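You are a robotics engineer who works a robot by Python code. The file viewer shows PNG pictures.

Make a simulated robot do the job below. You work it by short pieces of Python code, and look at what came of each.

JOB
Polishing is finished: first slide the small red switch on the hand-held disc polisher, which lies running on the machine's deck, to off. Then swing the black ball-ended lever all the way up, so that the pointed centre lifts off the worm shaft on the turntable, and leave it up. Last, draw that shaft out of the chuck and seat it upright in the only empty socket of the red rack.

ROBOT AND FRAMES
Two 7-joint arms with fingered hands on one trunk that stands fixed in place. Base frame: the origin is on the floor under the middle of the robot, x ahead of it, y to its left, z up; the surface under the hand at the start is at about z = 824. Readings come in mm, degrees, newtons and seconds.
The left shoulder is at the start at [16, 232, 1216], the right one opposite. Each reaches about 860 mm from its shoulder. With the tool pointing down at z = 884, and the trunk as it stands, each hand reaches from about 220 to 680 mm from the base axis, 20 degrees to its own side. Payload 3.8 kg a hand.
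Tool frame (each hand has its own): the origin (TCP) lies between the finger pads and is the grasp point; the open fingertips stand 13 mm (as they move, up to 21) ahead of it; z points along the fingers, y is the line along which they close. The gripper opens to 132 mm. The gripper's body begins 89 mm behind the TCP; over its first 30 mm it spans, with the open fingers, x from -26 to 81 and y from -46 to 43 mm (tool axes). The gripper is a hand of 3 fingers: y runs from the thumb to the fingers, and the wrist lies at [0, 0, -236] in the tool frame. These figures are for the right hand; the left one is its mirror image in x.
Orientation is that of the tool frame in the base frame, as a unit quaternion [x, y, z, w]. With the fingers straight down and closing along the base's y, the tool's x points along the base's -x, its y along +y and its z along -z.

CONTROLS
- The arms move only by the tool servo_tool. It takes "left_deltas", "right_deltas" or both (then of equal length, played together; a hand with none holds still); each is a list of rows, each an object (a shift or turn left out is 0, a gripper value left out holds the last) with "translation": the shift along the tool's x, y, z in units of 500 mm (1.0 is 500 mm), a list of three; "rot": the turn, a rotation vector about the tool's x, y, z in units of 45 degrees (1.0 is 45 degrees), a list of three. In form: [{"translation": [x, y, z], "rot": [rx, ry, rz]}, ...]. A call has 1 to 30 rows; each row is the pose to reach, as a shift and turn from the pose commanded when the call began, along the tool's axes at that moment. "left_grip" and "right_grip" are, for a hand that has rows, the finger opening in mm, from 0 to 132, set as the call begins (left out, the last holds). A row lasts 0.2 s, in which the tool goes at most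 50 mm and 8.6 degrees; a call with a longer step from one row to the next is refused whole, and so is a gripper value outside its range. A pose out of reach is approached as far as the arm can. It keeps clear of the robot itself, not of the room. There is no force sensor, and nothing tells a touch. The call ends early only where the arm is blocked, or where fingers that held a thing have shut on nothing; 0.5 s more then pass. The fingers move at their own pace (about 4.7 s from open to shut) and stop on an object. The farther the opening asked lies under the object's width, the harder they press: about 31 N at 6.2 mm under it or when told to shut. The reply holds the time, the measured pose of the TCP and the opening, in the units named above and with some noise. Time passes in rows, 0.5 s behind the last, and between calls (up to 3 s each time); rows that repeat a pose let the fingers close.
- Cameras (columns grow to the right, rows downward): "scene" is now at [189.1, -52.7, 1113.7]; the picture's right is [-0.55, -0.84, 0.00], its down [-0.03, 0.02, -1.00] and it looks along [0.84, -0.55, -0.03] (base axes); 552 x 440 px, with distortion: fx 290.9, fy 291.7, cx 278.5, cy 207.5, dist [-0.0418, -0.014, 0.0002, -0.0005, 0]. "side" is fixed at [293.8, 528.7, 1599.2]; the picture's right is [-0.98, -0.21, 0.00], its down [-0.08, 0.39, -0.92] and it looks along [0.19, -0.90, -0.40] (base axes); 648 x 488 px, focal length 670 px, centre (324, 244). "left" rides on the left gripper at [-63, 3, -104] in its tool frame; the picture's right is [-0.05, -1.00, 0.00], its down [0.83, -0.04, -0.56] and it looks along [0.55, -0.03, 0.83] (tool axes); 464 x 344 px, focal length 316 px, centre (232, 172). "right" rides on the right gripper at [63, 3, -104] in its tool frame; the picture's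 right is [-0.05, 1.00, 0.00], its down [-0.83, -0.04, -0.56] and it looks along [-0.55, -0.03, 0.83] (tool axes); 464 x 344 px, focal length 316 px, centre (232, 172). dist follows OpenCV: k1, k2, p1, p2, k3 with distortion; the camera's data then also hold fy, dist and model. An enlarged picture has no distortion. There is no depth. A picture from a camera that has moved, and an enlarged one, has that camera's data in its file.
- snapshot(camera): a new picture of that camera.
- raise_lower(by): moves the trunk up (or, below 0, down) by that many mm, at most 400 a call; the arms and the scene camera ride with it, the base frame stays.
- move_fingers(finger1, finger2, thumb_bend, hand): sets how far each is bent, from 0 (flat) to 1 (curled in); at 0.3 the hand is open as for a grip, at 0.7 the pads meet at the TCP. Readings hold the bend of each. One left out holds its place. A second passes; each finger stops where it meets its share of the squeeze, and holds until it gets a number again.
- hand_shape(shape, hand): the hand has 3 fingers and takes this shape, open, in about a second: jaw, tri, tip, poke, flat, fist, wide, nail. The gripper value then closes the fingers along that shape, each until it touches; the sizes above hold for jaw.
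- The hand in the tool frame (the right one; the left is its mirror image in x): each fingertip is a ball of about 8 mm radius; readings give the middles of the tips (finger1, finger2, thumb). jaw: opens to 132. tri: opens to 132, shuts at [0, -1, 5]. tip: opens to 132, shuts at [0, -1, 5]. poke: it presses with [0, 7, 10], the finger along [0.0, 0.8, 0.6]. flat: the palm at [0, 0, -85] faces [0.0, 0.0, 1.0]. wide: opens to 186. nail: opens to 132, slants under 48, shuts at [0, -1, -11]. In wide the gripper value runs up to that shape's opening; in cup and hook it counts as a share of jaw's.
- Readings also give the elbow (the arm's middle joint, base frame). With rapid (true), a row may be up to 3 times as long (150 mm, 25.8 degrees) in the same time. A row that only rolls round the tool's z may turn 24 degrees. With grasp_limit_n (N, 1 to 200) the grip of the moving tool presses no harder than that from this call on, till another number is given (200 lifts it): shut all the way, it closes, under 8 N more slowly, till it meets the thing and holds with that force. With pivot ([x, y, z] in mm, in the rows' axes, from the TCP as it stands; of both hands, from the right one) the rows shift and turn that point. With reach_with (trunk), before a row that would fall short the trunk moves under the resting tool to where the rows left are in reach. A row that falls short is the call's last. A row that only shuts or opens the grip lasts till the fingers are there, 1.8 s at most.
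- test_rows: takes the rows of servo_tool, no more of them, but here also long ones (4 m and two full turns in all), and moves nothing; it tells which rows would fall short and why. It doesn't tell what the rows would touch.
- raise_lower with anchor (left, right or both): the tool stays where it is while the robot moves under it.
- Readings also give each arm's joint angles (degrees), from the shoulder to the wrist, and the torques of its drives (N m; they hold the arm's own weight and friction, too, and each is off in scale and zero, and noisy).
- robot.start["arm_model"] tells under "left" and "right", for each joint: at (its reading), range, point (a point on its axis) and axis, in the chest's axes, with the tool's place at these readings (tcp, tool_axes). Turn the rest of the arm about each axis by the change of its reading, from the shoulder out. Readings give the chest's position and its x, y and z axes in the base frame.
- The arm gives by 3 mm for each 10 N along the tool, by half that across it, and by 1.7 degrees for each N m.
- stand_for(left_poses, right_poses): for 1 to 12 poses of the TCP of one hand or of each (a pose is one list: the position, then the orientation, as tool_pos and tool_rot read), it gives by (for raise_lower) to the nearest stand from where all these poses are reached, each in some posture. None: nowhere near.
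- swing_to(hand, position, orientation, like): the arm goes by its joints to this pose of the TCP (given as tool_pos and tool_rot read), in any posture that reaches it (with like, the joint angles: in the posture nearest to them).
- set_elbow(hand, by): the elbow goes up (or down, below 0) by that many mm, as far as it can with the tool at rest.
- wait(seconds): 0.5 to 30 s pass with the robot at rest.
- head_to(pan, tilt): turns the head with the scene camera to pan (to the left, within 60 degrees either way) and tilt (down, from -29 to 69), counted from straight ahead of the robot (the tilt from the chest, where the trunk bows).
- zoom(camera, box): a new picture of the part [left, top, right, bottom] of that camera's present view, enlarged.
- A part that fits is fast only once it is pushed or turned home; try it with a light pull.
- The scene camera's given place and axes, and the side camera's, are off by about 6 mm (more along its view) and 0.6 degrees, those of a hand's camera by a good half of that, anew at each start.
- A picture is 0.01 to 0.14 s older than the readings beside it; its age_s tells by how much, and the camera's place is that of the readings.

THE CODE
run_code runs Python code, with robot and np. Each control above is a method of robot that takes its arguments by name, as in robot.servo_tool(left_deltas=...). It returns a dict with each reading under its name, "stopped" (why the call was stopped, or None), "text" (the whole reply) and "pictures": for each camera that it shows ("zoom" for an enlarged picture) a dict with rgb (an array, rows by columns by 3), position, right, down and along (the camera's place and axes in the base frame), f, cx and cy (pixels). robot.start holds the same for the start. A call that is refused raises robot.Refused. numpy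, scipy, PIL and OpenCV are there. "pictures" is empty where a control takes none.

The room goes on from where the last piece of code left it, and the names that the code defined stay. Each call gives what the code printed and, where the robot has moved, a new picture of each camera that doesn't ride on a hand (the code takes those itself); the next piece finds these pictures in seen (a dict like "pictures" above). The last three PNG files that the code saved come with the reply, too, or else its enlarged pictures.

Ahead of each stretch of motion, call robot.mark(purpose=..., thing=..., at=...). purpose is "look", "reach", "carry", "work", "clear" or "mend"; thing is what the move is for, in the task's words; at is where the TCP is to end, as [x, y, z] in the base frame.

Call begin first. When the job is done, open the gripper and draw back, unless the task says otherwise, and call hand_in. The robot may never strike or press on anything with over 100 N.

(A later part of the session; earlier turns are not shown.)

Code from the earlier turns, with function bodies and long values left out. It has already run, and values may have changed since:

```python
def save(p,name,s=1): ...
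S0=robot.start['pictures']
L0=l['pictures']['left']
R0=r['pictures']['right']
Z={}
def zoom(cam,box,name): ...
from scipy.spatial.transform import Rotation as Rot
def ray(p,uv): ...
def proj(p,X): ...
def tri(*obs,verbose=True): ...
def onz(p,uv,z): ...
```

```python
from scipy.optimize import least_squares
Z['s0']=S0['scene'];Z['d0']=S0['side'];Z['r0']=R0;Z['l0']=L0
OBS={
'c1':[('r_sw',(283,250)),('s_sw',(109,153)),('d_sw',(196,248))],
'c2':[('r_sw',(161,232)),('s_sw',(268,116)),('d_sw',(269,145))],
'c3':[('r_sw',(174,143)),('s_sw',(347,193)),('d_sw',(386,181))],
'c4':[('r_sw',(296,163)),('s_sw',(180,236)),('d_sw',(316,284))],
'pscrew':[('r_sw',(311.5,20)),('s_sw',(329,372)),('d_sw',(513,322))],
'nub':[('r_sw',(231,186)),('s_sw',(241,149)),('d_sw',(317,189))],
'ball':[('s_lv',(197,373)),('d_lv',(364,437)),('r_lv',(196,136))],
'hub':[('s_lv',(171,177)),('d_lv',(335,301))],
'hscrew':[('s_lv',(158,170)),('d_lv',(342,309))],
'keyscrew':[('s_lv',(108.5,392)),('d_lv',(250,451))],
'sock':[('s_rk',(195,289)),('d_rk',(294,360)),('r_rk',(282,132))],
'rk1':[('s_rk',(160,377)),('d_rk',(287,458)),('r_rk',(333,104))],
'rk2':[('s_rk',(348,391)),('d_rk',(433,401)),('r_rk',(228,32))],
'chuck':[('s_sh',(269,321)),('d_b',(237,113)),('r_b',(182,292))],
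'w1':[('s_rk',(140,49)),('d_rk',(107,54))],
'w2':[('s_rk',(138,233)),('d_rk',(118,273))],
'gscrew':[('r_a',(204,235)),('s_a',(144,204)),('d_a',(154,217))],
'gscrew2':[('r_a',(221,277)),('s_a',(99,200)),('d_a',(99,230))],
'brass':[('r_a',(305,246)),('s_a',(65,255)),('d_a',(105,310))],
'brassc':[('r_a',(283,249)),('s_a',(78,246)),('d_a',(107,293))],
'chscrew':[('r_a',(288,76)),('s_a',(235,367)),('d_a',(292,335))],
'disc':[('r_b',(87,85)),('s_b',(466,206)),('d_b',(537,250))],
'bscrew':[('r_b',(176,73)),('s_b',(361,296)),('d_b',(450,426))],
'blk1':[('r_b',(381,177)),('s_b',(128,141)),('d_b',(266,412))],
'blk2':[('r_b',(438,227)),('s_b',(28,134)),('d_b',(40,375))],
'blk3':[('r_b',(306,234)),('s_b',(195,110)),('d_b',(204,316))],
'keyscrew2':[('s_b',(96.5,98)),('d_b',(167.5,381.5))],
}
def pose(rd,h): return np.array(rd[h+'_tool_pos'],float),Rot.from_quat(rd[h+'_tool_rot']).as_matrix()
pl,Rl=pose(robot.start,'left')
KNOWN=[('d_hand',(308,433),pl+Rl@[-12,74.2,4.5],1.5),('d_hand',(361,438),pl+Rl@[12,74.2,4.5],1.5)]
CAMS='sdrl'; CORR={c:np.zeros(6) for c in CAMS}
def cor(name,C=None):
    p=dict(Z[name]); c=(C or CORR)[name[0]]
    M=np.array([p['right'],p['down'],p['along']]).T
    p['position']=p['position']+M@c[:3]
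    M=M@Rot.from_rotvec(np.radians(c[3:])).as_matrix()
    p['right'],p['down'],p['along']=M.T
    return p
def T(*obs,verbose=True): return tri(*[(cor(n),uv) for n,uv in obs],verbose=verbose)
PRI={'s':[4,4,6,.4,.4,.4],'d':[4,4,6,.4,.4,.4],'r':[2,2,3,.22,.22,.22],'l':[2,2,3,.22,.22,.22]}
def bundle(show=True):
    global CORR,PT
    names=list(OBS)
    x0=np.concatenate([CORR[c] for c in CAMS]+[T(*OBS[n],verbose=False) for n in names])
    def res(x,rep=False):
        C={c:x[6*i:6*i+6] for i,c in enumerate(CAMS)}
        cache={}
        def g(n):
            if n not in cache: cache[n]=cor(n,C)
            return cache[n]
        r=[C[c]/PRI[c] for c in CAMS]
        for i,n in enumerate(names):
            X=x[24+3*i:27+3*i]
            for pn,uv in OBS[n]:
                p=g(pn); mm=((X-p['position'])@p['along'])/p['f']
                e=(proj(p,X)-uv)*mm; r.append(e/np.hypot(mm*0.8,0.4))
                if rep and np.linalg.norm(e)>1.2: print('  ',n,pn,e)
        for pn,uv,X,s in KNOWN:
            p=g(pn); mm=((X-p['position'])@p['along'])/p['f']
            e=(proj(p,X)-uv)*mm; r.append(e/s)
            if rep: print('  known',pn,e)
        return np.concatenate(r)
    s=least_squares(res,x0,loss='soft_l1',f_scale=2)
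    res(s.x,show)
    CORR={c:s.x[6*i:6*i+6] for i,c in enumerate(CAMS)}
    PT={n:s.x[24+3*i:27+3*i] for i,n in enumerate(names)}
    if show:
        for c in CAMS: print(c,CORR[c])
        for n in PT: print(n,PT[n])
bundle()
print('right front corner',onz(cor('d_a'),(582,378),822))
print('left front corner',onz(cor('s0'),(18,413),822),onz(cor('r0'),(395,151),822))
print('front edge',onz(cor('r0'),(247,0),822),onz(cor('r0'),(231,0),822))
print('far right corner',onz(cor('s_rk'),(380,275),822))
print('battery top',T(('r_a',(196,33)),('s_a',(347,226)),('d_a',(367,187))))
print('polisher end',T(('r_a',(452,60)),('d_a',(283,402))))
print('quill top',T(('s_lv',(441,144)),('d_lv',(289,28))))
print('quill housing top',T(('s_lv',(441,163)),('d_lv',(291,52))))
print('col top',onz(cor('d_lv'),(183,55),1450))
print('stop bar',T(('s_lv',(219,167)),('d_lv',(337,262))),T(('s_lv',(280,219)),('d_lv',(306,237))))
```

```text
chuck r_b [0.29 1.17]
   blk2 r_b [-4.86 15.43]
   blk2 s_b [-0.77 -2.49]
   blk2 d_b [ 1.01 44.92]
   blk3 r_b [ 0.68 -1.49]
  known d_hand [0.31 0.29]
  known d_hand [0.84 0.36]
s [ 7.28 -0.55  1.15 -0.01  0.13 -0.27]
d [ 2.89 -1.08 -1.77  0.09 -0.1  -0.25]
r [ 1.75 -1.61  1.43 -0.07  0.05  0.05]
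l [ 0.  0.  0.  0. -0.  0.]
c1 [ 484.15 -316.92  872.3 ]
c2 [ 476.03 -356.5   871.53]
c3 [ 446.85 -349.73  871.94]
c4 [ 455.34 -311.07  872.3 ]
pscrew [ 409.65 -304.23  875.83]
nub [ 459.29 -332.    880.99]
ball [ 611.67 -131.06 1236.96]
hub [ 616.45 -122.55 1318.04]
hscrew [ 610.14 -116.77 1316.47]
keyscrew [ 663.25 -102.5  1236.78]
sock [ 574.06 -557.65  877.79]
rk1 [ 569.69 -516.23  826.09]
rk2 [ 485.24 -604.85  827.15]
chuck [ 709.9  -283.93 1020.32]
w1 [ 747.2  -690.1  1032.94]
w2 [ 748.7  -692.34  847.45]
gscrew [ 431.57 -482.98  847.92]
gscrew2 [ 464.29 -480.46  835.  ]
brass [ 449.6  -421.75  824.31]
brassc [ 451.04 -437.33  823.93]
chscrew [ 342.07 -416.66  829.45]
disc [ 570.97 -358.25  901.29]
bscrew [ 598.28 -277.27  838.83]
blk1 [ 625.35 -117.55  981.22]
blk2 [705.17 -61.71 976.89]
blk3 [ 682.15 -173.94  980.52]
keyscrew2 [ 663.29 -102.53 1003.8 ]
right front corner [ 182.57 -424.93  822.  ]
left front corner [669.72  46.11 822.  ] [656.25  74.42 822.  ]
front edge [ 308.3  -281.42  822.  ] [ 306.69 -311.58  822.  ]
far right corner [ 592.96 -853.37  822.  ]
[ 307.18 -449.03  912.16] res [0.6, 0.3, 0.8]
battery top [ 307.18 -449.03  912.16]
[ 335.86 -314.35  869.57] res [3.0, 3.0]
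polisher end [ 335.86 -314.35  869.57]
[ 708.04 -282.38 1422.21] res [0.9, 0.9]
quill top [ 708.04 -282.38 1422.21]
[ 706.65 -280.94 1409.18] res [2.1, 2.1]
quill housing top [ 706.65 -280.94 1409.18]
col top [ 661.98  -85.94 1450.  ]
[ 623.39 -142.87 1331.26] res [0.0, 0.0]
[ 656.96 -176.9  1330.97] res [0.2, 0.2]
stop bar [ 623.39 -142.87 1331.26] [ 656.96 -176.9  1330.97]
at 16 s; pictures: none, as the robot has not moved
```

```python
OBS['blk2']=OBS['blk2'][:2]; bundle(False)
for c in 'sdr': print(c,CORR[c])
for n in ['nub','c1','c2','c3','c4','ball','hub','hscrew','sock','chuck','blk1','blk2','blk3']: print(n,PT[n])
AM=robot.start['arm_model']; last=robot.start
def fk(h,q,rd=None):
    rd=rd or last; m=AM[h]; C=np.array(rd['chest axes']).T; c=np.array(rd['chest position'])
    R=np.eye(3);t=np.zeros(3);P=[];A=[]
    for i in range(7):
        p=np.array(m['point'][i]);a=np.array(m['axis'][i]);a=a/np.linalg.norm(a)
        P.append(c+C@(R@p+t));A.append(C@R@a)
        Ri=Rot.from_rotvec(a*np.radians(q[i]-m['at'][i])).as_matrix()
        t=t+R@(p-Ri@p);R=R@Ri
    return c+C@(R@np.array(m['tcp'])+t),C@R@np.array(m['tool_axes']).T,np.array(P),np.array(A)
def ik(h,p,R,q0,it=100):
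    q=np.array(q0,float);lim=np.array(AM[h]['range'])
    for k in range(it):
        t,Rt,P,A=fk(h,q)
        e=np.r_[p-t,200*Rot.from_matrix(R@Rt.T).as_rotvec()]
        if np.linalg.norm(e)<0.2:break
        J=np.vstack([np.cross(A,t-P).T,200*A.T])
        W=np.ones(7)
        for _ in range(3):
            Jw=J*W; dq=np.degrees(Jw.T@np.linalg.solve(Jw@Jw.T+100*np.eye(6),e))
            bad=((q<=lim[:,0]+.01)&(dq<0))|((q>=lim[:,1]-.01)&(dq>0))
            if not bad.any():break
            W[bad]=0
        dq*=min(1,15/np.abs(dq).max()); q=np.clip(q+dq,lim[:,0],lim[:,1])
    return q,np.linalg.norm(e)
def ori(head,pitch,roll=0):
    "z heading/pitch (down positive); roll 0: tool x up/forward; roll about z"
    h,p=np.radians([head,pitch]); z=np.array([np.cos(h)*np.cos(p),np.sin(h)*np.cos(p),-np.sin(p)])
    x=np.array([np.cos(h)*np.sin(p),np.sin(h)*np.sin(p),np.cos(p)])
    return np.array([x,np.cross(z,x),z]).T@Rot.from_euler('z',roll,degrees=True).as_matrix()
a=np.radians(-45.2);U=np.array([np.cos(a),np.sin(a),0]);W=np.array([-np.sin(a),np.cos(a),0]);UP=np.array([0,0,1.]);O=np.array([183,-425,0])
def mc(X): X=np.array(X)-O; return np.array([X@U,X@W,X[2]])
qr0=np.array(last['right_joint angles']);ql0=np.array(last['left_joint angles'])
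print(fk('right',qr0)[2]); print(fk('right',[0,10,0,90,0,0,0])[:3])
rng=np.random.default_rng(0)
def family(h,p,R,n=40):
    lim=np.array(AM[h]['range']);out=[]
    for i in range(n):
        q,e=ik(h,np.array(p,float),R,rng.uniform(lim[:,0],lim[:,1]),60)
        if e<1: out.append((q,fk(h,q)[2][3]))
    out.sort(key=lambda o:o[1][2])
    for q,el in out: print(np.round(q),np.round(el),np.round(mc(el)))
print('switch');family('right',[450,-330,882],ori(-12,75,180),25)
print('chuck');family('right',[710,-284,1160],ori(-15,25,180),25)
print('rack');family('right',[574,-558,1000],ori(-45,25,180),25)
```

```text
s [ 7.1   0.74  0.08  0.11  0.19 -0.19]
d [ 1.86 -1.36 -4.02  0.07 -0.01 -0.08]
r [ 1.17 -1.    0.66 -0.01  0.09  0.  ]
nub [ 459.5  -332.33  879.84]
c1 [ 484.42 -317.18  871.23]
c2 [ 476.24 -356.87  870.43]
c3 [ 447.02 -350.12  870.71]
c4 [ 455.56 -311.33  871.12]
ball [ 611.91 -131.01 1237.29]
hub [ 616.68 -122.56 1318.73]
hscrew [ 610.38 -116.75 1317.15]
sock [ 573.99 -558.24  877.21]
chuck [ 710.28 -284.13 1020.36]
blk1 [ 626.05 -117.41  980.89]
blk2 [681.95 -61.92 980.54]
blk3 [ 682.84 -173.97  980.41]
[[   1.85 -173.5  1181.68]
 [  12.32 -230.7  1218.79]
 [  49.2  -186.28 1296.33]
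 [ 148.75 -107.56 1485.34]
 [ 206.29 -160.26 1547.46]
 [ 310.44 -311.   1633.4 ]
 [ 310.39 -310.98 1578.4 ]]
(array([ 519.24, -303.75,  769.32]), array([[-0.02,  0.12,  0.99],
       [ 0.98,  0.17, -0.  ],
       [-0.17,  0.98, -0.12]]), array([[   1.85, -173.5 , 1181.68],
       [   1.8 , -242.48, 1181.7 ],
       [  -9.66, -259.32, 1087.19],
       [  -7.26, -298.6 ,  862.96],
       [  83.75, -303.76,  822.48],
       [ 284.63, -303.76,  797.93],
       [ 339.22, -303.69,  791.22]]))
switch
[  29.   37.   -3.  113.   37. -113.  -54.] [ 156. -422.  956.] [-21. -17. 956.]
[ 56. -22.  58. 114. 138. 109.  49.] [ 226. -105.  978.] [-197.  256.  978.]
[  30.   50.  -13.  113.   48. -104.  -44.] [ 156. -468. 1001.] [  11.  -49. 1001.]
[  31.   50.  -14.  113. -132.  104.  136.] [ 156. -469. 1003.] [  12.  -50. 1003.]
[ 116.  -14.  137.  114.  -71.  -61. -161.] [ 296.  -61. 1232.] [-179.  337. 1232.]
[121.  -7. 146. 114. 106.  52.  16.] [ 302.  -81. 1270.] [-161.  327. 1270.]
[ 122.   -7.  147.  114.  -74.  -51. -164.] [ 302.  -82. 1272.] [-160.  326. 1272.]
[-65. 146.  46. 106. -91.  39. 159.] [ 207. -446. 1308.] [  31.    2. 1308.]
[-63. 147.  43. 106.  90. -37. -21.] [ 209. -439. 1315.] [  29.    8. 1315.]
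[-63. 147.  43. 106. -90.  37. 159.] [ 209. -439. 1315.] [  29.    8. 1315.]
[ 122.   67. -147.  114.   82.  -31.  -11.] [ 241. -430. 1344.] [  45.   38. 1344.]
[ 122.   67. -147.  114.  -98.   31.  169.] [ 241. -430. 1344.] [  45.   38. 1344.]
chuck
code10:28: RuntimeWarning: divide by zero encountered in scalar divide
  dq*=min(1,15/np.abs(dq).max()); q=np.clip(q+dq,lim[:,0],lim[:,1])
[ 66.   3.  21.  88. 160.  79.  94.] [ 305. -205. 1037.] [ -70.  241. 1037.]
[ 74. -10.  42.  89. 148.  71.  78.] [ 299. -130. 1064.] [-128.  291. 1064.]
[ 82. -16.  56.  89. 142.  66.  69.] [ 295.  -93. 1093.] [-156.  313. 1093.]
[  68.   43.  -27.   88. -163.   80.  138.] [ 298. -389. 1112.] [  55.  107. 1112.]
[  68.   44.  -28.   89. -162.   80.  139.] [ 297. -392. 1117.] [  57.  104. 1117.]
[ 69.  45. -29.  88.  18. -79. -40.] [ 297. -395. 1121.] [  59.  102. 1121.]
[  84.   59.  -60.   89. -147.   70.  159.] [ 285. -428. 1212.] [  74.   70. 1212.]
[118. -20. 113.  89. 130.  42.  39.] [ 276.  -34. 1239.] [-211.  342. 1239.]
[136.  -5. 147.  89. 133.  23.   8.] [ 266.  -69. 1347.] [-194.  309. 1347.]
[ 129.   55. -131.   89.   49.  -43.   15.] [ 264. -361. 1382.] [  12.  103. 1382.]
[ 131.   54. -135.   89.   50.  -42.   17.] [ 264. -352. 1390.] [   5.  108. 1390.]
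[ 132.   52. -138.   89.   50.  -40.   20.] [ 263. -344. 1396.] [  -1.  114. 1396.]
[ 136.   47. -147.   89. -129.   35. -154.] [ 261. -318. 1411.] [ -21.  131. 1411.]
[ 136.   47. -147.   89.   51.  -35.   26.] [ 261. -318. 1411.] [ -21.  131. 1411.]
rack
[ 33.  22.  22.  99. 162.  72. 117.] [ 181. -354.  931.] [-51.  49. 931.]
[ 32.  25.  19.  99. -17. -73. -60.] [ 177. -367.  934.] [-46.  37. 934.]
[ 47.   0.  49. 100. 151.  61.  88.] [ 235. -230.  947.] [-101.  174.  947.]
[ 29.  49.  -3.  98.  -3. -78. -34.] [ 149. -469.  997.] [  7. -55. 997.]
[ 29.  50.  -4.  98.  -2. -78. -32.] [ 148. -474. 1003.] [  10.  -60. 1003.]
[ 65.  -9.  74. 100. 148.  50.  66.] [ 278. -161. 1008.] [-120.  253. 1008.]
[ 29.  53.  -7.  98.  -0. -78. -29.] [ 146. -482. 1013.] [  15.  -66. 1013.]
[ 32.  64. -19.  99.   7. -77. -17.] [ 145. -511. 1062.] [  34.  -88. 1062.]
[103.  -3. 126. 100. 164.  31.   7.] [ 333. -136. 1191.] [ -99.  310. 1191.]
[109.   2. 134.  99.  -9. -29. 172.] [ 336. -150. 1227.] [ -87.  302. 1227.]
[109.   2. 134.  99.  -8. -29. 172.] [ 336. -150. 1227.] [ -87.  302. 1227.]
[116.  11. 147.  99.   5. -29. 145.] [ 335. -183. 1279.] [ -64.  278. 1279.]
[ -66.  146.   36.   91. -146.   53. -140.] [ 207. -448. 1304.] [  33.    1. 1304.]
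[-66. 146.  36.  91.  34. -53.  40.] [ 207. -448. 1304.] [  33.    1. 1304.]
[ 113.   74. -142.   99. -153.   58. -138.] [ 221. -468. 1312.] [  57.   -3. 1312.]
[ 115.   74. -144.   99.   28.  -58.   43.] [ 223. -464. 1316.] [  56.    1. 1316.]
[ 115.   74. -144.   99.   28.  -58.   44.] [ 224. -464. 1316.] [  56.    1. 1316.]
[ 116.   72. -147.   99.   28.  -57.   45.] [ 227. -459. 1320.] [  55.    7. 1320.]
at 16 s; pictures: none, as the robot has not moved
```

```python
import warnings; warnings.filterwarnings('ignore')
from scipy.spatial.transform import Slerp
CMD={h:pose(robot.start,h) for h in('left','right')}
def rows_for(h,poses):
    p0,R0_=CMD[h]
    return [{'translation':(R0_.T@(np.array(p)-p0)/500).tolist(),'rot':(Rot.from_matrix(R0_.T@R).as_rotvec(degrees=True)/45).tolist()} for p,R in poses]
def lin(a,b,n,ease=False):
    s=Slerp([0,1],Rot.from_matrix([a[1],b[1]])); out=[]
    for i in range(1,n+1):
        t=i/n
        if ease: t=t*t*(3-2*t)
        out.append((np.array(a[0])*(1-t)+np.array(b[0])*t,s(t).as_matrix()))
    return out
r=robot.test_rows(right_deltas=rows_for('right',lin(CMD['right'],([430,-326,930],ori(-12,50,180)),12)))
print({k:v for k,v in r.items() if k!='pictures'})
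for hd,pt,ro in[(-12,45,180),(-30,45,180),(-12,60,180),(-30,60,180)]:
    print(hd,pt,ro);family('right',[450,-330,882],ori(hd,pt,ro),25)
print('left lever');family('left',[612,-131,1237],ori(-45,0,0),30)
```

```text
{'stopped': None, 'text': 'every row is in reach\nright fingertips at the last pose, as now bent (base frame): [[439.0, -253.0, 917.0], [457.0, -256.0, 932.0], [417.0, -400.0, 925.0]]', 'every row is in reach': '', 'right fingertips at the last pose, as now bent (base frame)': [[439.0, -253.0, 917.0], [457.0, -256.0, 932.0], [417.0, -400.0, 925.0]]}
-12 45 180
[  9.  14.   6. 130.   4. -89. -75.] [  48. -321.  870.] [-169.  -22.  870.]
[  21.  -20.   31.  131.   -9.  -87. -114.] [  91. -137.  887.] [-269.  138.  887.]
[ 16.  60. -24. 131.  19. -78. -25.] [  82. -512. 1018.] [ -10. -133. 1018.]
[ 19.  65. -29. 131.  20. -76. -20.] [  92. -523. 1044.] [   5. -133. 1044.]
[  27.   73.  -41.  131. -160.   73.  170.] [ 111. -534. 1086.] [  27. -128. 1086.]
[  27.   73.  -41.  131. -160.   73.  170.] [ 112. -535. 1088.] [  27. -128. 1088.]
[ 38.  79. -55. 132.  20. -70.  -1.] [ 131. -538. 1128.] [  43. -117. 1128.]
[ 38.  79. -55. 132.  20. -70.  -1.] [ 131. -538. 1128.] [  44. -117. 1128.]
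[ 40.  79. -57. 132.  20. -70.  -0.] [ 133. -538. 1132.] [  45. -115. 1132.]
[  53.   82.  -74.  132. -161.   67. -172.] [ 152. -534. 1169.] [  56.  -99. 1169.]
[  54.   82.  -74.  132. -161.   67. -172.] [ 153. -534. 1169.] [  56.  -99. 1169.]
[  54.   82.  -75.  132. -161.   67. -172.] [ 153. -534. 1169.] [  56.  -98. 1169.]
[  67.   83.  -91.  132. -162.   65. -165.] [ 169. -527. 1198.] [  63.  -81. 1198.]
[  78.   83. -103.  132. -164.   63. -159.] [ 183. -518. 1219.] [  66.  -66. 1219.]
-30 45 180
[ 14.  -4.   8. 128. 157.  91. 106.] [  71. -217.  865.] [-226.   67.  865.]
[ 14.  -7.   9. 128. 157.  90. 104.] [  72. -205.  867.] [-234.   76.  867.]
[ 16. -15.  15. 128. -27. -86. -84.] [  76. -163.  875.] [-261.  109.  875.]
[ 31.  60. -40. 129.  15. -96.  -3.] [ 142. -497. 1032.] [  22.  -79. 1032.]
[ 38.  65. -50. 129.  19. -93.   5.] [ 160. -507. 1070.] [  42.  -74. 1070.]
[ 51.  71. -67. 130.  23. -89.  16.] [ 185. -510. 1122.] [  62.  -59. 1122.]
[  88.   72. -111.  130. -153.   78. -142.] [ 239. -477. 1228.] [  77.    3. 1228.]
[  89.   71. -113.  130.   28.  -78.   39.] [ 241. -475. 1231.] [  76.    6. 1231.]
[ 111.   59. -141.  129. -151.   68. -122.] [ 280. -408. 1299.] [  57.   81. 1299.]
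[ 114.   56. -146.  129.   29.  -66.   63.] [ 288. -389. 1312.] [  48.  100. 1312.]
-12 60 180
[ 31. -14.  33. 124. 163. 106.  69.] [ 148. -165.  899.] [-209.  159.  899.]
[  24.   59.  -21.  124. -141.   88.  147.] [ 119. -504. 1026.] [  11. -101. 1026.]
[ 28.  66. -28. 124.  42. -83. -27.] [ 127. -519. 1062.] [  27. -106. 1062.]
[ 32.  70. -34. 125.  44. -80. -23.] [ 133. -526. 1086.] [  36. -107. 1086.]
[ 39.  75. -44. 125.  45. -75. -18.] [ 142. -532. 1119.] [  47. -105. 1119.]
[  58.   82.  -69.  126. -133.   65.  172.] [ 162. -531. 1182.] [  60.  -89. 1182.]
[  58.   82.  -69.  126. -133.   65.  172.] [ 162. -531. 1182.] [  60.  -89. 1182.]
[  58.   82.  -69.  126. -133.   65.  172.] [ 162. -531. 1182.] [  60.  -89. 1182.]
[119. -14. 147. 124. 136.  57.  -3.] [ 290.  -53. 1240.] [-189.  338. 1240.]
[  96.   82. -116.  125. -136.   51. -172.] [ 198. -501. 1267.] [  64.  -43. 1267.]
[  96.   82. -116.  125. -136.   51. -172.] [ 198. -501. 1267.] [  64.  -43. 1267.]
[  97.   81. -117.  125. -136.   51. -172.] [ 199. -500. 1269.] [  64.  -42. 1269.]
[-66. 143.  44. 118.  49. -40.  14.] [ 198. -456. 1306.] [  33.  -12. 1306.]
[-61. 147.  37. 118.  48. -37.  19.] [ 205. -441. 1320.] [  27.    4. 1320.]
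[-61. 147.  36. 118.  48. -36.  19.] [ 206. -439. 1321.] [  26.    6. 1321.]
[-61. 147.  36. 118.  48. -36.  19.] [ 206. -439. 1321.] [  26.    6. 1321.]
[-61. 147.  36. 118.  48. -36.  19.] [ 206. -439. 1321.] [  26.    6. 1321.]
[ -61.  147.   36.  118. -133.   36. -161.] [ 206. -439. 1321.] [  26.    6. 1321.]
[ -61.  147.   36.  118. -133.   36. -161.] [ 206. -439. 1321.] [  26.    6. 1321.]
[ -61.  147.   36.  118. -133.   36. -161.] [ 206. -439. 1321.] [  26.    6. 1321.]
[ -61.  147.   36.  118. -133.   36. -160.] [ 206. -439. 1321.] [  26.    6. 1321.]
-30 60 180
[ 25.  -0.  14. 122. 164. 110. 104.] [ 132. -235.  882.] [-171.   98.  882.]
[ 26.  -4.  17. 122. 161. 109. 100.] [ 134. -216.  884.] [-183.  113.  884.]
[ 36. -23.  35. 123. 146.  99.  79.] [ 154. -115.  921.] [-241.  198.  921.]
[  24.   34.   -9.  122. -164.  110.  143.] [ 131. -408.  932.] [-49. -25. 932.]
[  24.   34.   -9.  122. -164.  110.  143.] [ 131. -409.  933.] [-48. -25. 933.]
[  24.   38.  -12.  122. -161.  109.  147.] [ 133. -424.  945.] [-35. -35. 945.]
[  26.   44.  -16.  122. -155.  106.  154.] [ 138. -449.  968.] [-15. -49. 968.]
[  35.   61.  -34.  123. -143.   96.  172.] [ 158. -499. 1051.] [  35.  -70. 1051.]
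[ 38.  64. -38. 123.  39. -93.  -5.] [ 163. -505. 1070.] [  43.  -71. 1070.]
[ 39.  65. -40. 123.  40. -92.  -4.] [ 165. -507. 1077.] [  45.  -71. 1077.]
[  72.   77.  -84.  124. -132.   74. -165.] [ 203. -508. 1198.] [  72.  -44. 1198.]
[ 120.  -21.  146.  123.  -48.  -46. -157.] [ 266.  -21. 1229.] [-228.  344. 1229.]
[120. -21. 147. 123. 132.  46.  23.] [ 266.  -21. 1230.] [-228.  344. 1230.]
[ 120.  -21.  147.  123.  -48.  -46. -157.] [ 267.  -22. 1231.] [-227.  344. 1231.]
[  91.   76. -106.  124.   49.  -66.   22.] [ 221. -489. 1247.] [  72.  -18. 1247.]
[  94.   76. -111.  124. -131.   64. -156.] [ 224. -485. 1256.] [  71.  -13. 1256.]
[ 106.   72. -126.  124. -131.   58. -150.] [ 239. -462. 1290.] [  65.   14. 1290.]
[ 120.   61. -147.  123.   48.  -46.   44.] [ 263. -406. 1340.] [  43.   70. 1340.]
[ 120.   61. -147.  123.   48.  -46.   44.] [ 263. -406. 1340.] [  43.   70. 1340.]
left lever
[  62.  -14.    2.   92.   23.  -57. -106.] [ 261.  113. 1014.] [-327.  435. 1014.]
[  63.   -7.   -5.   92. -155.   54.   82.] [ 275.  142. 1015.] [-337.  465. 1015.]
[  65.    3.  -15.   92. -153.   49.   95.] [ 297.  190. 1028.] [-356.  514. 1028.]
[ 66.   8. -20.  93.  27. -47. -79.] [ 305.  210. 1037.] [-364.  534. 1037.]
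[ 74.  24. -39.  93.  25. -38. -53.] [ 330.  275. 1098.] [-393.  598. 1098.]
[ 79.  29. -47.  93.  22. -35. -42.] [ 336.  293. 1129.] [-402.  614. 1129.]
[ 84.  34. -56.  94.  18. -33. -28.] [ 339.  306. 1165.] [-409.  626. 1165.]
[ 144.   21. -145.   93.  152.   46.  -81.] [ 253.  165. 1427.] [-369.  465. 1427.]
at 19 s; pictures: scene, side
```

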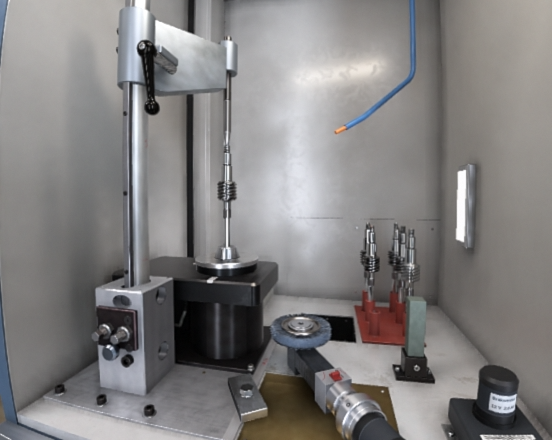

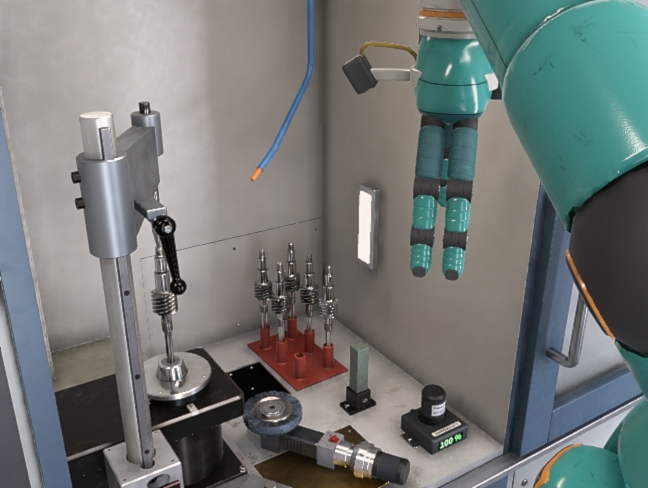

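```python
def test(h,poses,label=''):
    try:
        r=robot.test_rows(**{h+'_deltas':rows_for(h,poses)}); print(label,r['text'].split('fingertips at')[0])
    except robot.Refused as e: print(label,'refused',e)
A=lambda *a:np.array(a,float)
for ro in (180,0):
    rr=lambda t:180+(ro-180)*t
    ch=[(A(360,-320,1250),ori(-10,80,rr(.33))),(A(410,-328,1100),ori(-20,70,rr(.66))),(A(440,-328,930),ori(-30,60,rr(.99))),(A(445,-329,884),ori(-30,60,rr(1))),(A(460,-332,884),ori(-30,60,rr(1))),(A(450,-330,940),ori(-30,60,rr(1))),
        (A(620,-250,1180),ori(-22,20,ro)),(A(710,-284,1160),ori(-22,20,ro)),(A(710,-284,1200),ori(-22,20,ro)),(A(650,-400,1190),ori(-30,20,ro)),(A(600,-490,1120),ori(-40,20,ro)),(A(574,-558,1060),ori(-45,20,ro)),(A(574,-558,1000),ori(-45,20,ro))]
    test('right',ch,f'roll {ro}')
hubc=PT['hub']
def ballpos(th,r=82): # th from straight down toward -W
    t=np.radians(th); return hubc+2*U+r*(-np.sin(t)*W-np.cos(t)*UP)
print(Rot.from_matrix(ori(0,90,0).T@CMD['left'][1]).as_rotvec(degrees=True))
for r0 in (180,360,0):
    ch=[(A(420,-10,1340),ori(-20,50,180+(r0-187)*.5)),(ballpos(7)-80*U,ori(-45,0,r0-7))]+[(ballpos(t),ori(-45,0,r0-t)) for t in range(7,190,20)]
    test('left',ch,f'left r0 {r0}')
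```

```text
roll 180 right hand would fall short: row 7 (row 7: joint 2, 3 at its end (1 is at the shoulder); short by 173.0 mm and 24.0 degrees; another posture of the arm reaches the last pose; with reach_with the robot looks for a place from which the rows are in reach)
right 
roll 0 right hand would fall short: row 7 (row 7: joint 2, 3 at its end (1 is at the shoulder); short by 207.0 mm and 37.0 degrees; another posture of the arm reaches the last pose; with reach_with the robot looks for a place from which the rows are in reach)
right 
[  0.18   0.   180.  ]
left r0 180 every row is in reach
left 
left r0 360 left hand would fall short: row 5 (row 5: the arm is stretched; short by 21.0 mm and 258.0 degrees; another posture of the arm reaches the last pose; with reach_with the robot looks for a place from which the rows are in reach)
left 
left r0 0 left hand would fall short: row 5 (row 5: the arm is stretched; short by 21.0 mm and 258.0 degrees; another posture of the arm reaches the last pose; with reach_with the robot looks for a place from which the rows are in reach)
left
at 21 s; pictures: scene, side
```

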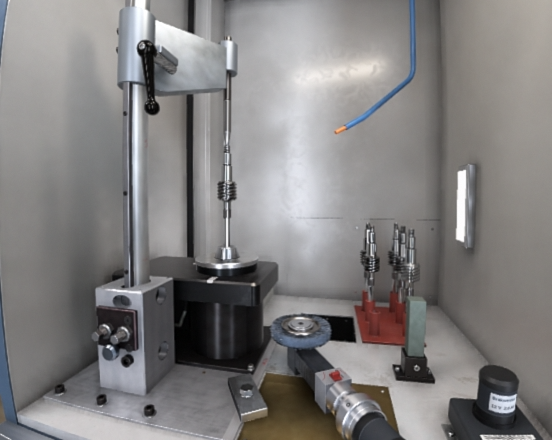

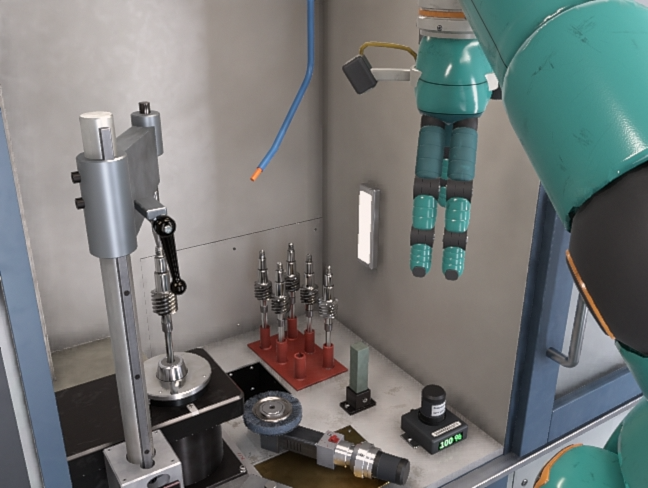

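```python
def simswing(h,q0,q1,n=10,show=True):
    p0=fk(h,q0)[0];p1=fk(h,q1)[0];d=(p1-p0)/np.linalg.norm(p1-p0);mx=0;wmin=1e9
    for t in np.linspace(0,1,n+1):
        q=q0+(q1-q0)*t;p,R,P,_=fk(h,q);s=np.clip((p-p0)@d,0,np.linalg.norm(p1-p0));dev=np.linalg.norm(p-p0-s*d);mx=max(mx,dev);wmin=min(wmin,mc(P[5])[1],mc(p)[1])
        if show: print(f'{t:.1f}','tcp',np.round(p),'dev',round(dev),'z',R[:,2],'mc tcp',np.round(mc(p)),'wrist',np.round(mc(P[5])),'elbow',np.round(mc(P[3])),np.round(P[3]))
    return mx,wmin
for seed in ([25,-15,25,126,150,92,90],[25,0,10,126,-20,-92,100],[120,55,-140,120,-130,50,-130],[120,55,-140,120,50,-50,40]):
    q1,e=ik('right',A(430,-320,980),ori(-25,50,180 if seed[5]>0 or seed[6]<60 else 0),seed);print(q1,e);simswing('right',qr0,q1)
```

```text
[ 34.51 -13.87  21.76 137.7  149.52 112.49  79.62] 0.003535776139832998
0.0 tcp [ 310. -311. 1397.] dev 0 z [-0.  0. -1.] mc tcp [   9.  171. 1397.] wrist [   9.  171. 1633.] elbow [-249.  199. 1485.] [ 149. -108. 1485.]
0.1 tcp [ 344. -327. 1340.] dev 23 z [ 0.    0.06 -1.  ] mc tcp [  44.  184. 1340.] wrist [  53.  174. 1576.] elbow [-207.  243. 1445.] [ 209. -107. 1445.]
0.2 tcp [ 371. -348. 1287.] dev 45 z [ 0.04  0.05 -1.  ] mc tcp [  78.  188. 1287.] wrist [  80.  173. 1523.] elbow [-169.  276. 1393.] [ 260. -110. 1393.]
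0.3 tcp [ 392. -372. 1239.] dev 67 z [ 0.09 -0.01 -1.  ] mc tcp [ 109.  185. 1239.] wrist [  92.  172. 1474.] elbow [-138.  300. 1332.] [ 298. -116. 1332.]
0.4 tcp [ 407. -396. 1197.] dev 89 z [ 0.15 -0.12 -0.98] mc tcp [ 137.  180. 1197.] wrist [  93.  175. 1429.] elbow [-116.  311. 1265.] [ 322. -123. 1265.]
0.5 tcp [ 419. -415. 1160.] dev 106 z [ 0.2  -0.24 -0.95] mc tcp [ 159.  175. 1160.] wrist [  86.  181. 1385.] elbow [-104.  312. 1195.] [ 331. -132. 1195.]
0.6 tcp [ 430. -425. 1127.] dev 115 z [ 0.26 -0.35 -0.9 ] mc tcp [ 174.  175. 1127.] wrist [  72.  189. 1340.] elbow [-102.  301. 1124.] [ 325. -140. 1124.]
0.7 tcp [ 439. -422. 1095.] dev 112 z [ 0.34 -0.42 -0.84] mc tcp [ 178.  184. 1095.] wrist [  52.  198. 1294.] elbow [-112.  281. 1058.] [ 303. -148. 1058.]
0.8 tcp [ 445. -403. 1060.] dev 92 z [ 0.42 -0.44 -0.79] mc tcp [ 169.  201. 1060.] wrist [  26.  203. 1247.] elbow [-133.  251.  998.] [ 267. -153.  998.]
0.9 tcp [ 444. -369. 1020.] dev 55 z [ 0.51 -0.39 -0.77] mc tcp [ 144.  225. 1020.] wrist [  -6.  203. 1202.] elbow [-165.  216.  948.] [ 220. -156.  948.]
1.0 tcp [ 430. -320.  980.] dev 0 z [ 0.58 -0.27 -0.77] mc tcp [100. 249. 980.] wrist [ -43.  197. 1161.] elbow [-205.  176.  910.] [ 164. -156.  910.]
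[  32.87   -9.64   18.76  137.61  -27.27 -114.83   84.18] 0.05547743907752762
0.0 tcp [ 310. -311. 1397.] dev 0 z [-0.  0. -1.] mc tcp [   9.  171. 1397.] wrist [   9.  171. 1633.] elbow [-249.  199. 1485.] [ 149. -108. 1485.]
0.1 tcp [ 316. -441. 1362.] dev 130 z [-0.11 -0.41 -0.91] mc tcp [ 105.   83. 1362.] wrist [  55.  170. 1576.] elbow [-204.  242. 1445.] [ 210. -110. 1445.]
0.2 tcp [ 287. -542. 1382.] dev 233 z [-0.3  -0.74 -0.6 ] mc tcp [ 157.   -8. 1382.] wrist [  82.  166. 1524.] elbow [-164.  274. 1394.] [ 262. -115. 1394.]
0.3 tcp [ 270. -592. 1445.] dev 288 z [-0.4  -0.91 -0.13] mc tcp [ 180.  -55. 1445.] wrist [  95.  163. 1476.] elbow [-131.  296. 1333.] [ 301. -123. 1333.]
0.4 tcp [ 296. -588. 1512.] dev 301 z [-0.3  -0.89  0.34] mc tcp [ 195.  -35. 1512.] wrist [  96.  164. 1433.] elbow [-107.  307. 1265.] [ 326. -133. 1265.]
0.5 tcp [ 367. -548. 1543.] dev 284 z [ 0.   -0.76  0.65] mc tcp [ 217.   44. 1543.] wrist [  88.  171. 1390.] elbow [ -93.  306. 1194.] [ 335. -144. 1194.]
0.6 tcp [ 459. -493. 1509.] dev 260 z [ 0.4  -0.6   0.69] mc tcp [ 242.  148. 1509.] wrist [  74.  181. 1346.] elbow [ -90.  294. 1123.] [ 328. -154. 1123.]
0.7 tcp [ 534. -439. 1410.] dev 253 z [ 0.75 -0.47  0.46] mc tcp [ 258.  239. 1410.] wrist [  54.  192. 1300.] elbow [ -98.  271. 1055.] [ 306. -164. 1055.]
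0.8 tcp [ 561. -395. 1266.] dev 220 z [ 0.92 -0.39  0.06] mc tcp [ 245.  289. 1266.] wrist [  27.  199. 1252.] elbow [-118.  240.  994.] [ 270. -172.  994.]
0.9 tcp [ 525. -358. 1112.] dev 134 z [ 0.86 -0.33 -0.39] mc tcp [ 193.  290. 1112.] wrist [  -5.  202. 1205.] elbow [-149.  202.  942.] [ 221. -177.  942.]
1.0 tcp [ 430. -320.  980.] dev 0 z [ 0.58 -0.27 -0.77] mc tcp [100. 249. 980.] wrist [ -43.  197. 1161.] elbow [-189.  159.  903.] [ 162. -179.  903.]
[ 134.07   71.13 -146.97  138.14 -136.1    58.84 -139.97] 0.0023500873171029895
0.0 tcp [ 310. -311. 1397.] dev 0 z [-0.  0. -1.] mc tcp [   9.  171. 1397.] wrist [   9.  171. 1633.] elbow [-249.  199. 1485.] [ 149. -108. 1485.]
0.1 tcp [ 152. -428. 1425.] dev 199 z [-0.13 -0.14 -0.98] mc tcp [ -20.  -24. 1425.] wrist [ -21.   21. 1657.] elbow [-219.  178. 1496.] [ 155. -144. 1496.]
0.2 tcp [ -34. -415. 1441.] dev 362 z [-0.35 -0.05 -0.94] mc tcp [-159. -147. 1441.] wrist [-110.  -80. 1663.] elbow [-193.  158. 1502.] [ 159. -177. 1502.]
0.3 tcp [-155. -285. 1450.] dev 469 z [-0.43  0.24 -0.87] mc tcp [-338. -141. 1450.] wrist [-227. -109. 1656.] elbow [-169.  142. 1503.] [ 165. -205. 1503.]
0.4 tcp [-157. -105. 1450.] dev 513 z [-0.27  0.54 -0.8 ] mc tcp [-466.  -16. 1450.] wrist [-330.  -60. 1638.] elbow [-145.  130. 1500.] [ 173. -230. 1500.]
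0.5 tcp [ -42.   43. 1434.] dev 500 z [ 0.06  0.69 -0.72] mc tcp [-490.  170. 1434.] wrist [-385.   45. 1605.] elbow [-119.  121. 1492.] [ 185. -255. 1492.]
0.6 tcp [ 138.  104. 1392.] dev 449 z [ 0.42  0.61 -0.67] mc tcp [-407.  341. 1392.] wrist [-374.  169. 1551.] elbow [ -90.  111. 1479.] [ 198. -284. 1479.]
0.7 tcp [ 318.   68. 1320.] dev 380 z [ 0.67  0.38 -0.64] mc tcp [-255.  443. 1320.] wrist [-303.  268. 1471.] elbow [ -57.   97. 1461.] [ 211. -316. 1461.]
0.8 tcp [ 443.  -41. 1219.] dev 285 z [ 0.76  0.1  -0.64] mc tcp [ -89.  455. 1219.] wrist [-199.  310. 1370.] elbow [ -25.   76. 1438.] [ 219. -354. 1438.]
0.9 tcp [ 483. -184. 1100.] dev 158 z [ 0.72 -0.12 -0.68] mc tcp [  40.  383. 1100.] wrist [-101.  282. 1260.] elbow [   3.   46. 1412.] [ 218. -395. 1412.]
1.0 tcp [ 430. -320.  980.] dev 0 z [ 0.58 -0.27 -0.77] mc tcp [100. 249. 980.] wrist [ -43.  197. 1161.] elbow [  23.    8. 1384.] [ 205. -436. 1384.]
[ 134.13   71.05 -147.    138.12   43.94  -58.79   40.08] 0.006342580585635576
0.0 tcp [ 310. -311. 1397.] dev 0 z [-0.  0. -1.] mc tcp [   9.  171. 1397.] wrist [   9.  171. 1633.] elbow [-249.  199. 1485.] [ 149. -108. 1485.]
0.1 tcp [ 226. -471. 1437.] dev 185 z [ 0.18 -0.32 -0.93] mc tcp [  63.   -2. 1437.] wrist [ -21.   21. 1657.] elbow [-219.  178. 1496.] [ 155. -144. 1496.]
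0.2 tcp [  52. -559. 1485.] dev 369 z [ 0.01 -0.66 -0.75] mc tcp [   2. -187. 1485.] wrist [-110.  -80. 1663.] elbow [-193.  158. 1502.] [ 159. -177. 1502.]
0.3 tcp [-153. -517. 1534.] dev 525 z [-0.42 -0.75 -0.51] mc tcp [-171. -303. 1534.] wrist [-227. -108. 1656.] elbow [-169.  142. 1503.] [ 165. -205. 1503.]
0.4 tcp [-293. -341. 1577.] dev 631 z [-0.85 -0.46 -0.26] mc tcp [-395. -279. 1577.] wrist [-331.  -60. 1638.] elbow [-145.  130. 1500.] [ 173. -230. 1500.]
0.5 tcp [-291.  -91. 1596.] dev 671 z [-0.99  0.12 -0.04] mc tcp [-571. -101. 1596.] wrist [-386.   45. 1605.] elbow [-119.  121. 1492.] [ 185. -255. 1492.]
0.6 tcp [-128.  126. 1566.] dev 641 z [-0.71  0.7   0.06] mc tcp [-610.  167. 1566.] wrist [-374.  169. 1551.] elbow [ -90.  111. 1479.] [ 198. -283. 1479.]
0.7 tcp [ 132.  213. 1466.] dev 558 z [-0.12  0.99 -0.02] mc tcp [-489.  414. 1466.] wrist [-303.  268. 1471.] elbow [ -58.   97. 1461.] [ 211. -316. 1461.]
0.8 tcp [ 374.  133. 1306.] dev 447 z [ 0.47  0.84 -0.27] mc tcp [-261.  529. 1306.] wrist [-199.  310. 1370.] elbow [ -26.   76. 1438.] [ 219. -353. 1438.]
0.9 tcp [ 488.  -76. 1123.] dev 259 z [ 0.74  0.33 -0.58] mc tcp [ -33.  462. 1123.] wrist [-101.  282. 1260.] elbow [   3.   46. 1412.] [ 218. -394. 1412.]
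1.0 tcp [ 430. -320.  980.] dev 0 z [ 0.58 -0.27 -0.77] mc tcp [100. 249. 980.] wrist [ -43.  197. 1161.] elbow [  23.    9. 1384.] [ 205. -435. 1384.]
at 21 s; pictures: none, as the robot has not moved
```

```python
def show(r,h='right'):
    global last
    last=r
    print('t',r['time'],'stopped',r['stopped'])
    for hh in ([h] if h!='both' else ['left','right']):
        for k in ('tool_pos','tool_rot','opening','bend','fingertips','joint angles','joint torques','elbow'): print(' ',hh,k,r.get(hh+'_'+k))
        p,R=pose(r,hh); print('  err',p-CMD[hh][0],Rot.from_matrix(R@CMD[hh][1].T).as_rotvec(degrees=True),'elbow mc',np.round(mc(r[hh+'_elbow'])))
    print('  chest',r['chest position'])
robot.mark(purpose='reach',thing='red switch on the disc polisher',at=[445,-329,888])
r=robot.hand_shape(shape='poke',hand='right'); show(r)
def snap(cam,name,s=2):
    p=robot.snapshot(camera=cam)['pictures'][cam]; Z[name]=p; save(p,name+'.png',s); return p
snap('right','r_poke');
```

```text
t 22.9 stopped None
  right tool_pos [310.9, -310.7, 1398.1]
  right tool_rot [0.001, 1.0, 0.0, 0.0]
  right opening 0.0
  right bend [0.73, 0.73, 1.0]
  right fingertips [[11.5, 16.1, -17.3], [-11.4, 15.6, -17.6], [0.3, 24.3, -14.9]]
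  right joint angles [163.3, 6.2, 112.2, 78.8, 36.0, 115.2, 34.7]
  right joint torques [6.93, 2.45, -4.79, -2.43, 0.0, 0.12, 0.12]
  right elbow [149.2, -108.6, 1485.4]
  err [0. 0. 0.] [0. 0. 0.] elbow mc [-248.  199. 1485.]
  chest [-18.0, 0.4, 1184.1]
at 23 s; pictures: scene, side, r_poke.png
```

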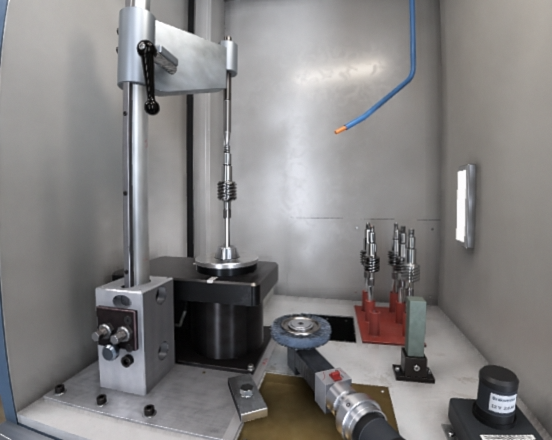

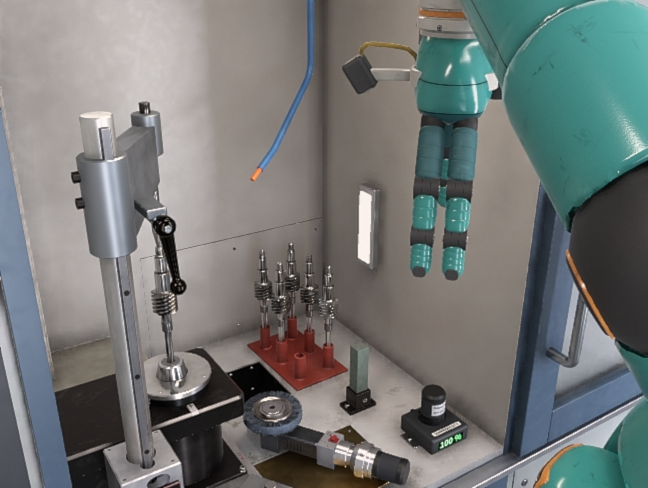

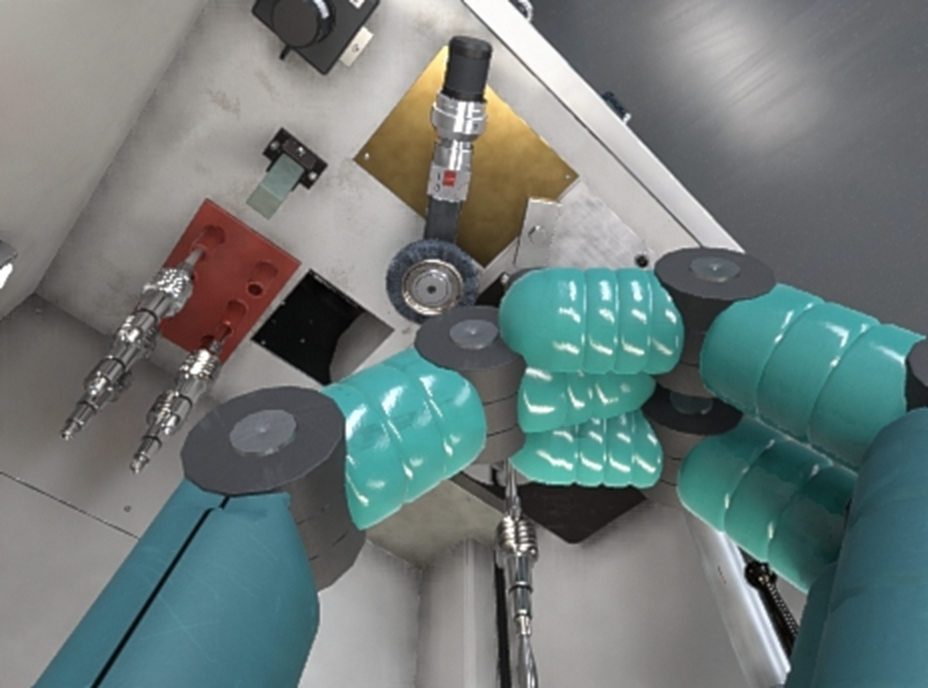

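```python
r=robot.snapshot(camera='right'); print(r['text']); save(r['pictures']['right'],'r.png',2)
```

```text
taken
at 25 s; pictures: r.png
```

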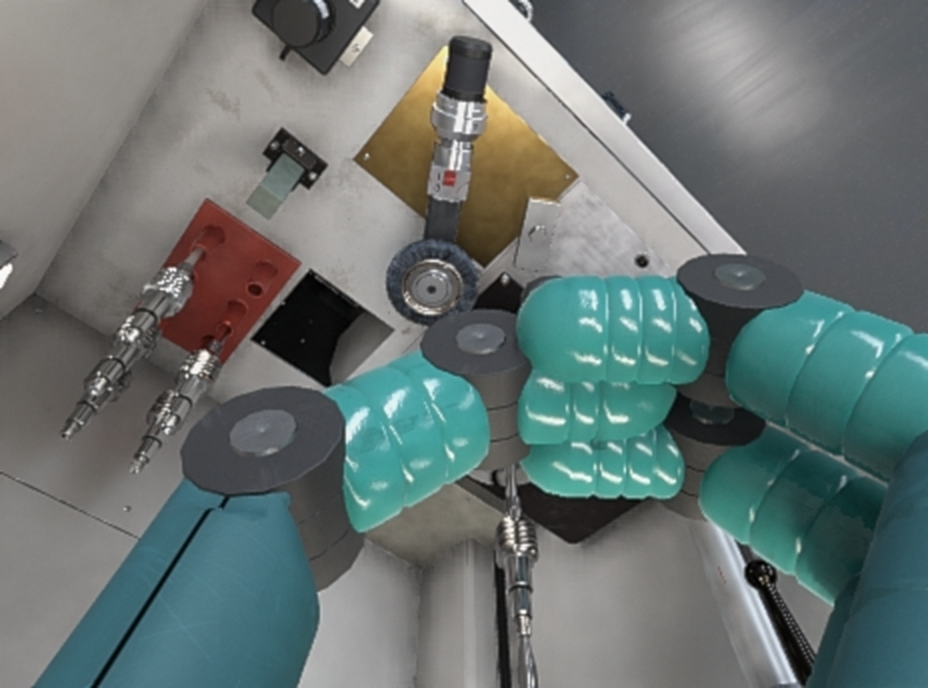

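```python
r=robot.test_rows(right_deltas=[{'translation':[0,0,0]}]); print(r['text'])
ft=np.array(r['right fingertips at the last pose, as now bent (base frame)']);print((ft-CMD['right'][0])@CMD['right'][1])
snap('right','r_poke');
```

```text
every row is in reach
right fingertips at the last pose, as now bent (base frame): [[298.0, -293.0, 1418.0], [322.0, -293.0, 1418.0], [310.0, -285.0, 1417.0]]
[[ 12.94  17.67 -19.9 ]
 [-11.06  17.72 -19.9 ]
 [  0.95  25.7  -18.9 ]]
at 27 s; pictures: scene, side, r_poke.png
```

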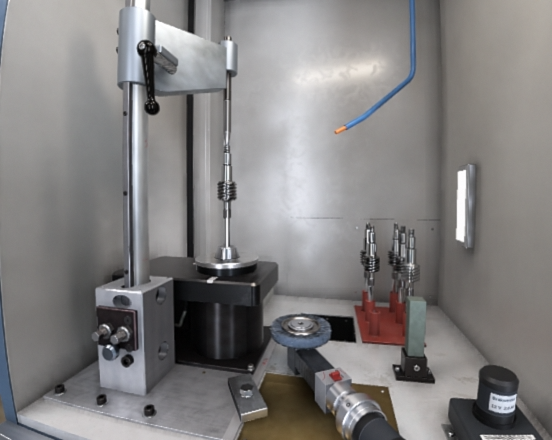

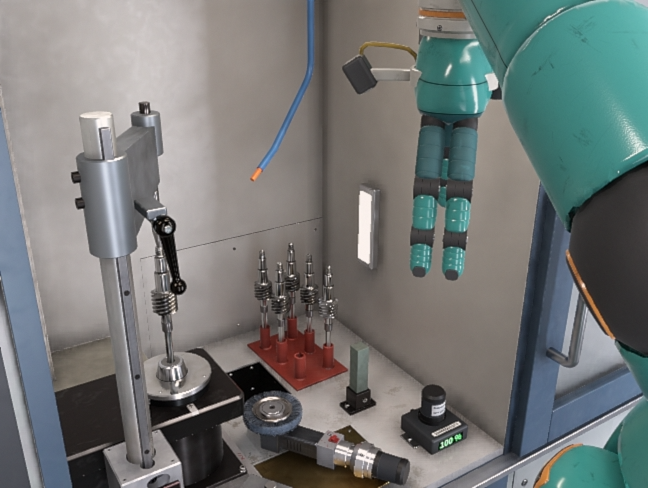

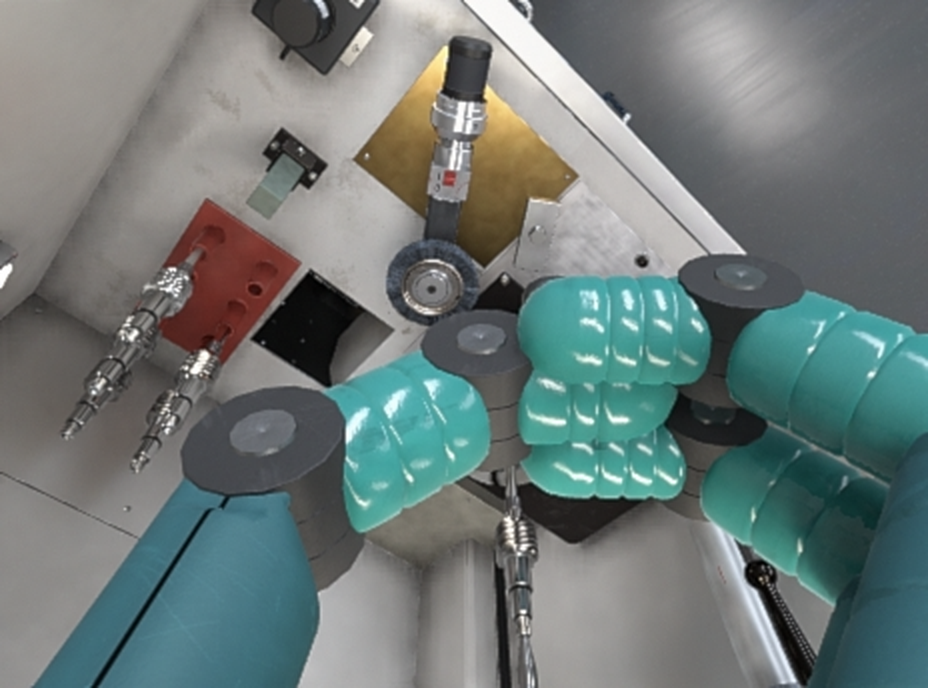

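```python
r=robot.move_fingers(thumb_bend=0.6,hand='right'); show(r)
snap('right','r_poke');
```

```text
t 30.6 stopped None
  right tool_pos [310.9, -310.7, 1398.1]
  right tool_rot [0.001, 1.0, 0.0, 0.0]
  right opening 0.0
  right bend [0.75, 0.75, 0.95]
  right fingertips [[12.2, 15.7, -24.1], [-12.0, 15.1, -24.0], [0.4, 21.5, -24.5]]
  right joint angles [163.3, 6.2, 112.2, 78.8, 36.0, 115.2, 34.7]
  right joint torques [6.95, 2.25, -4.91, -2.52, -0.01, 0.12, 0.12]
  right elbow [149.2, -108.6, 1485.4]
  err [0. 0. 0.] [0. 0. 0.] elbow mc [-248.  199. 1485.]
  chest [-18.0, 0.4, 1184.1]
at 31 s; pictures: scene, side, r_poke.png
```

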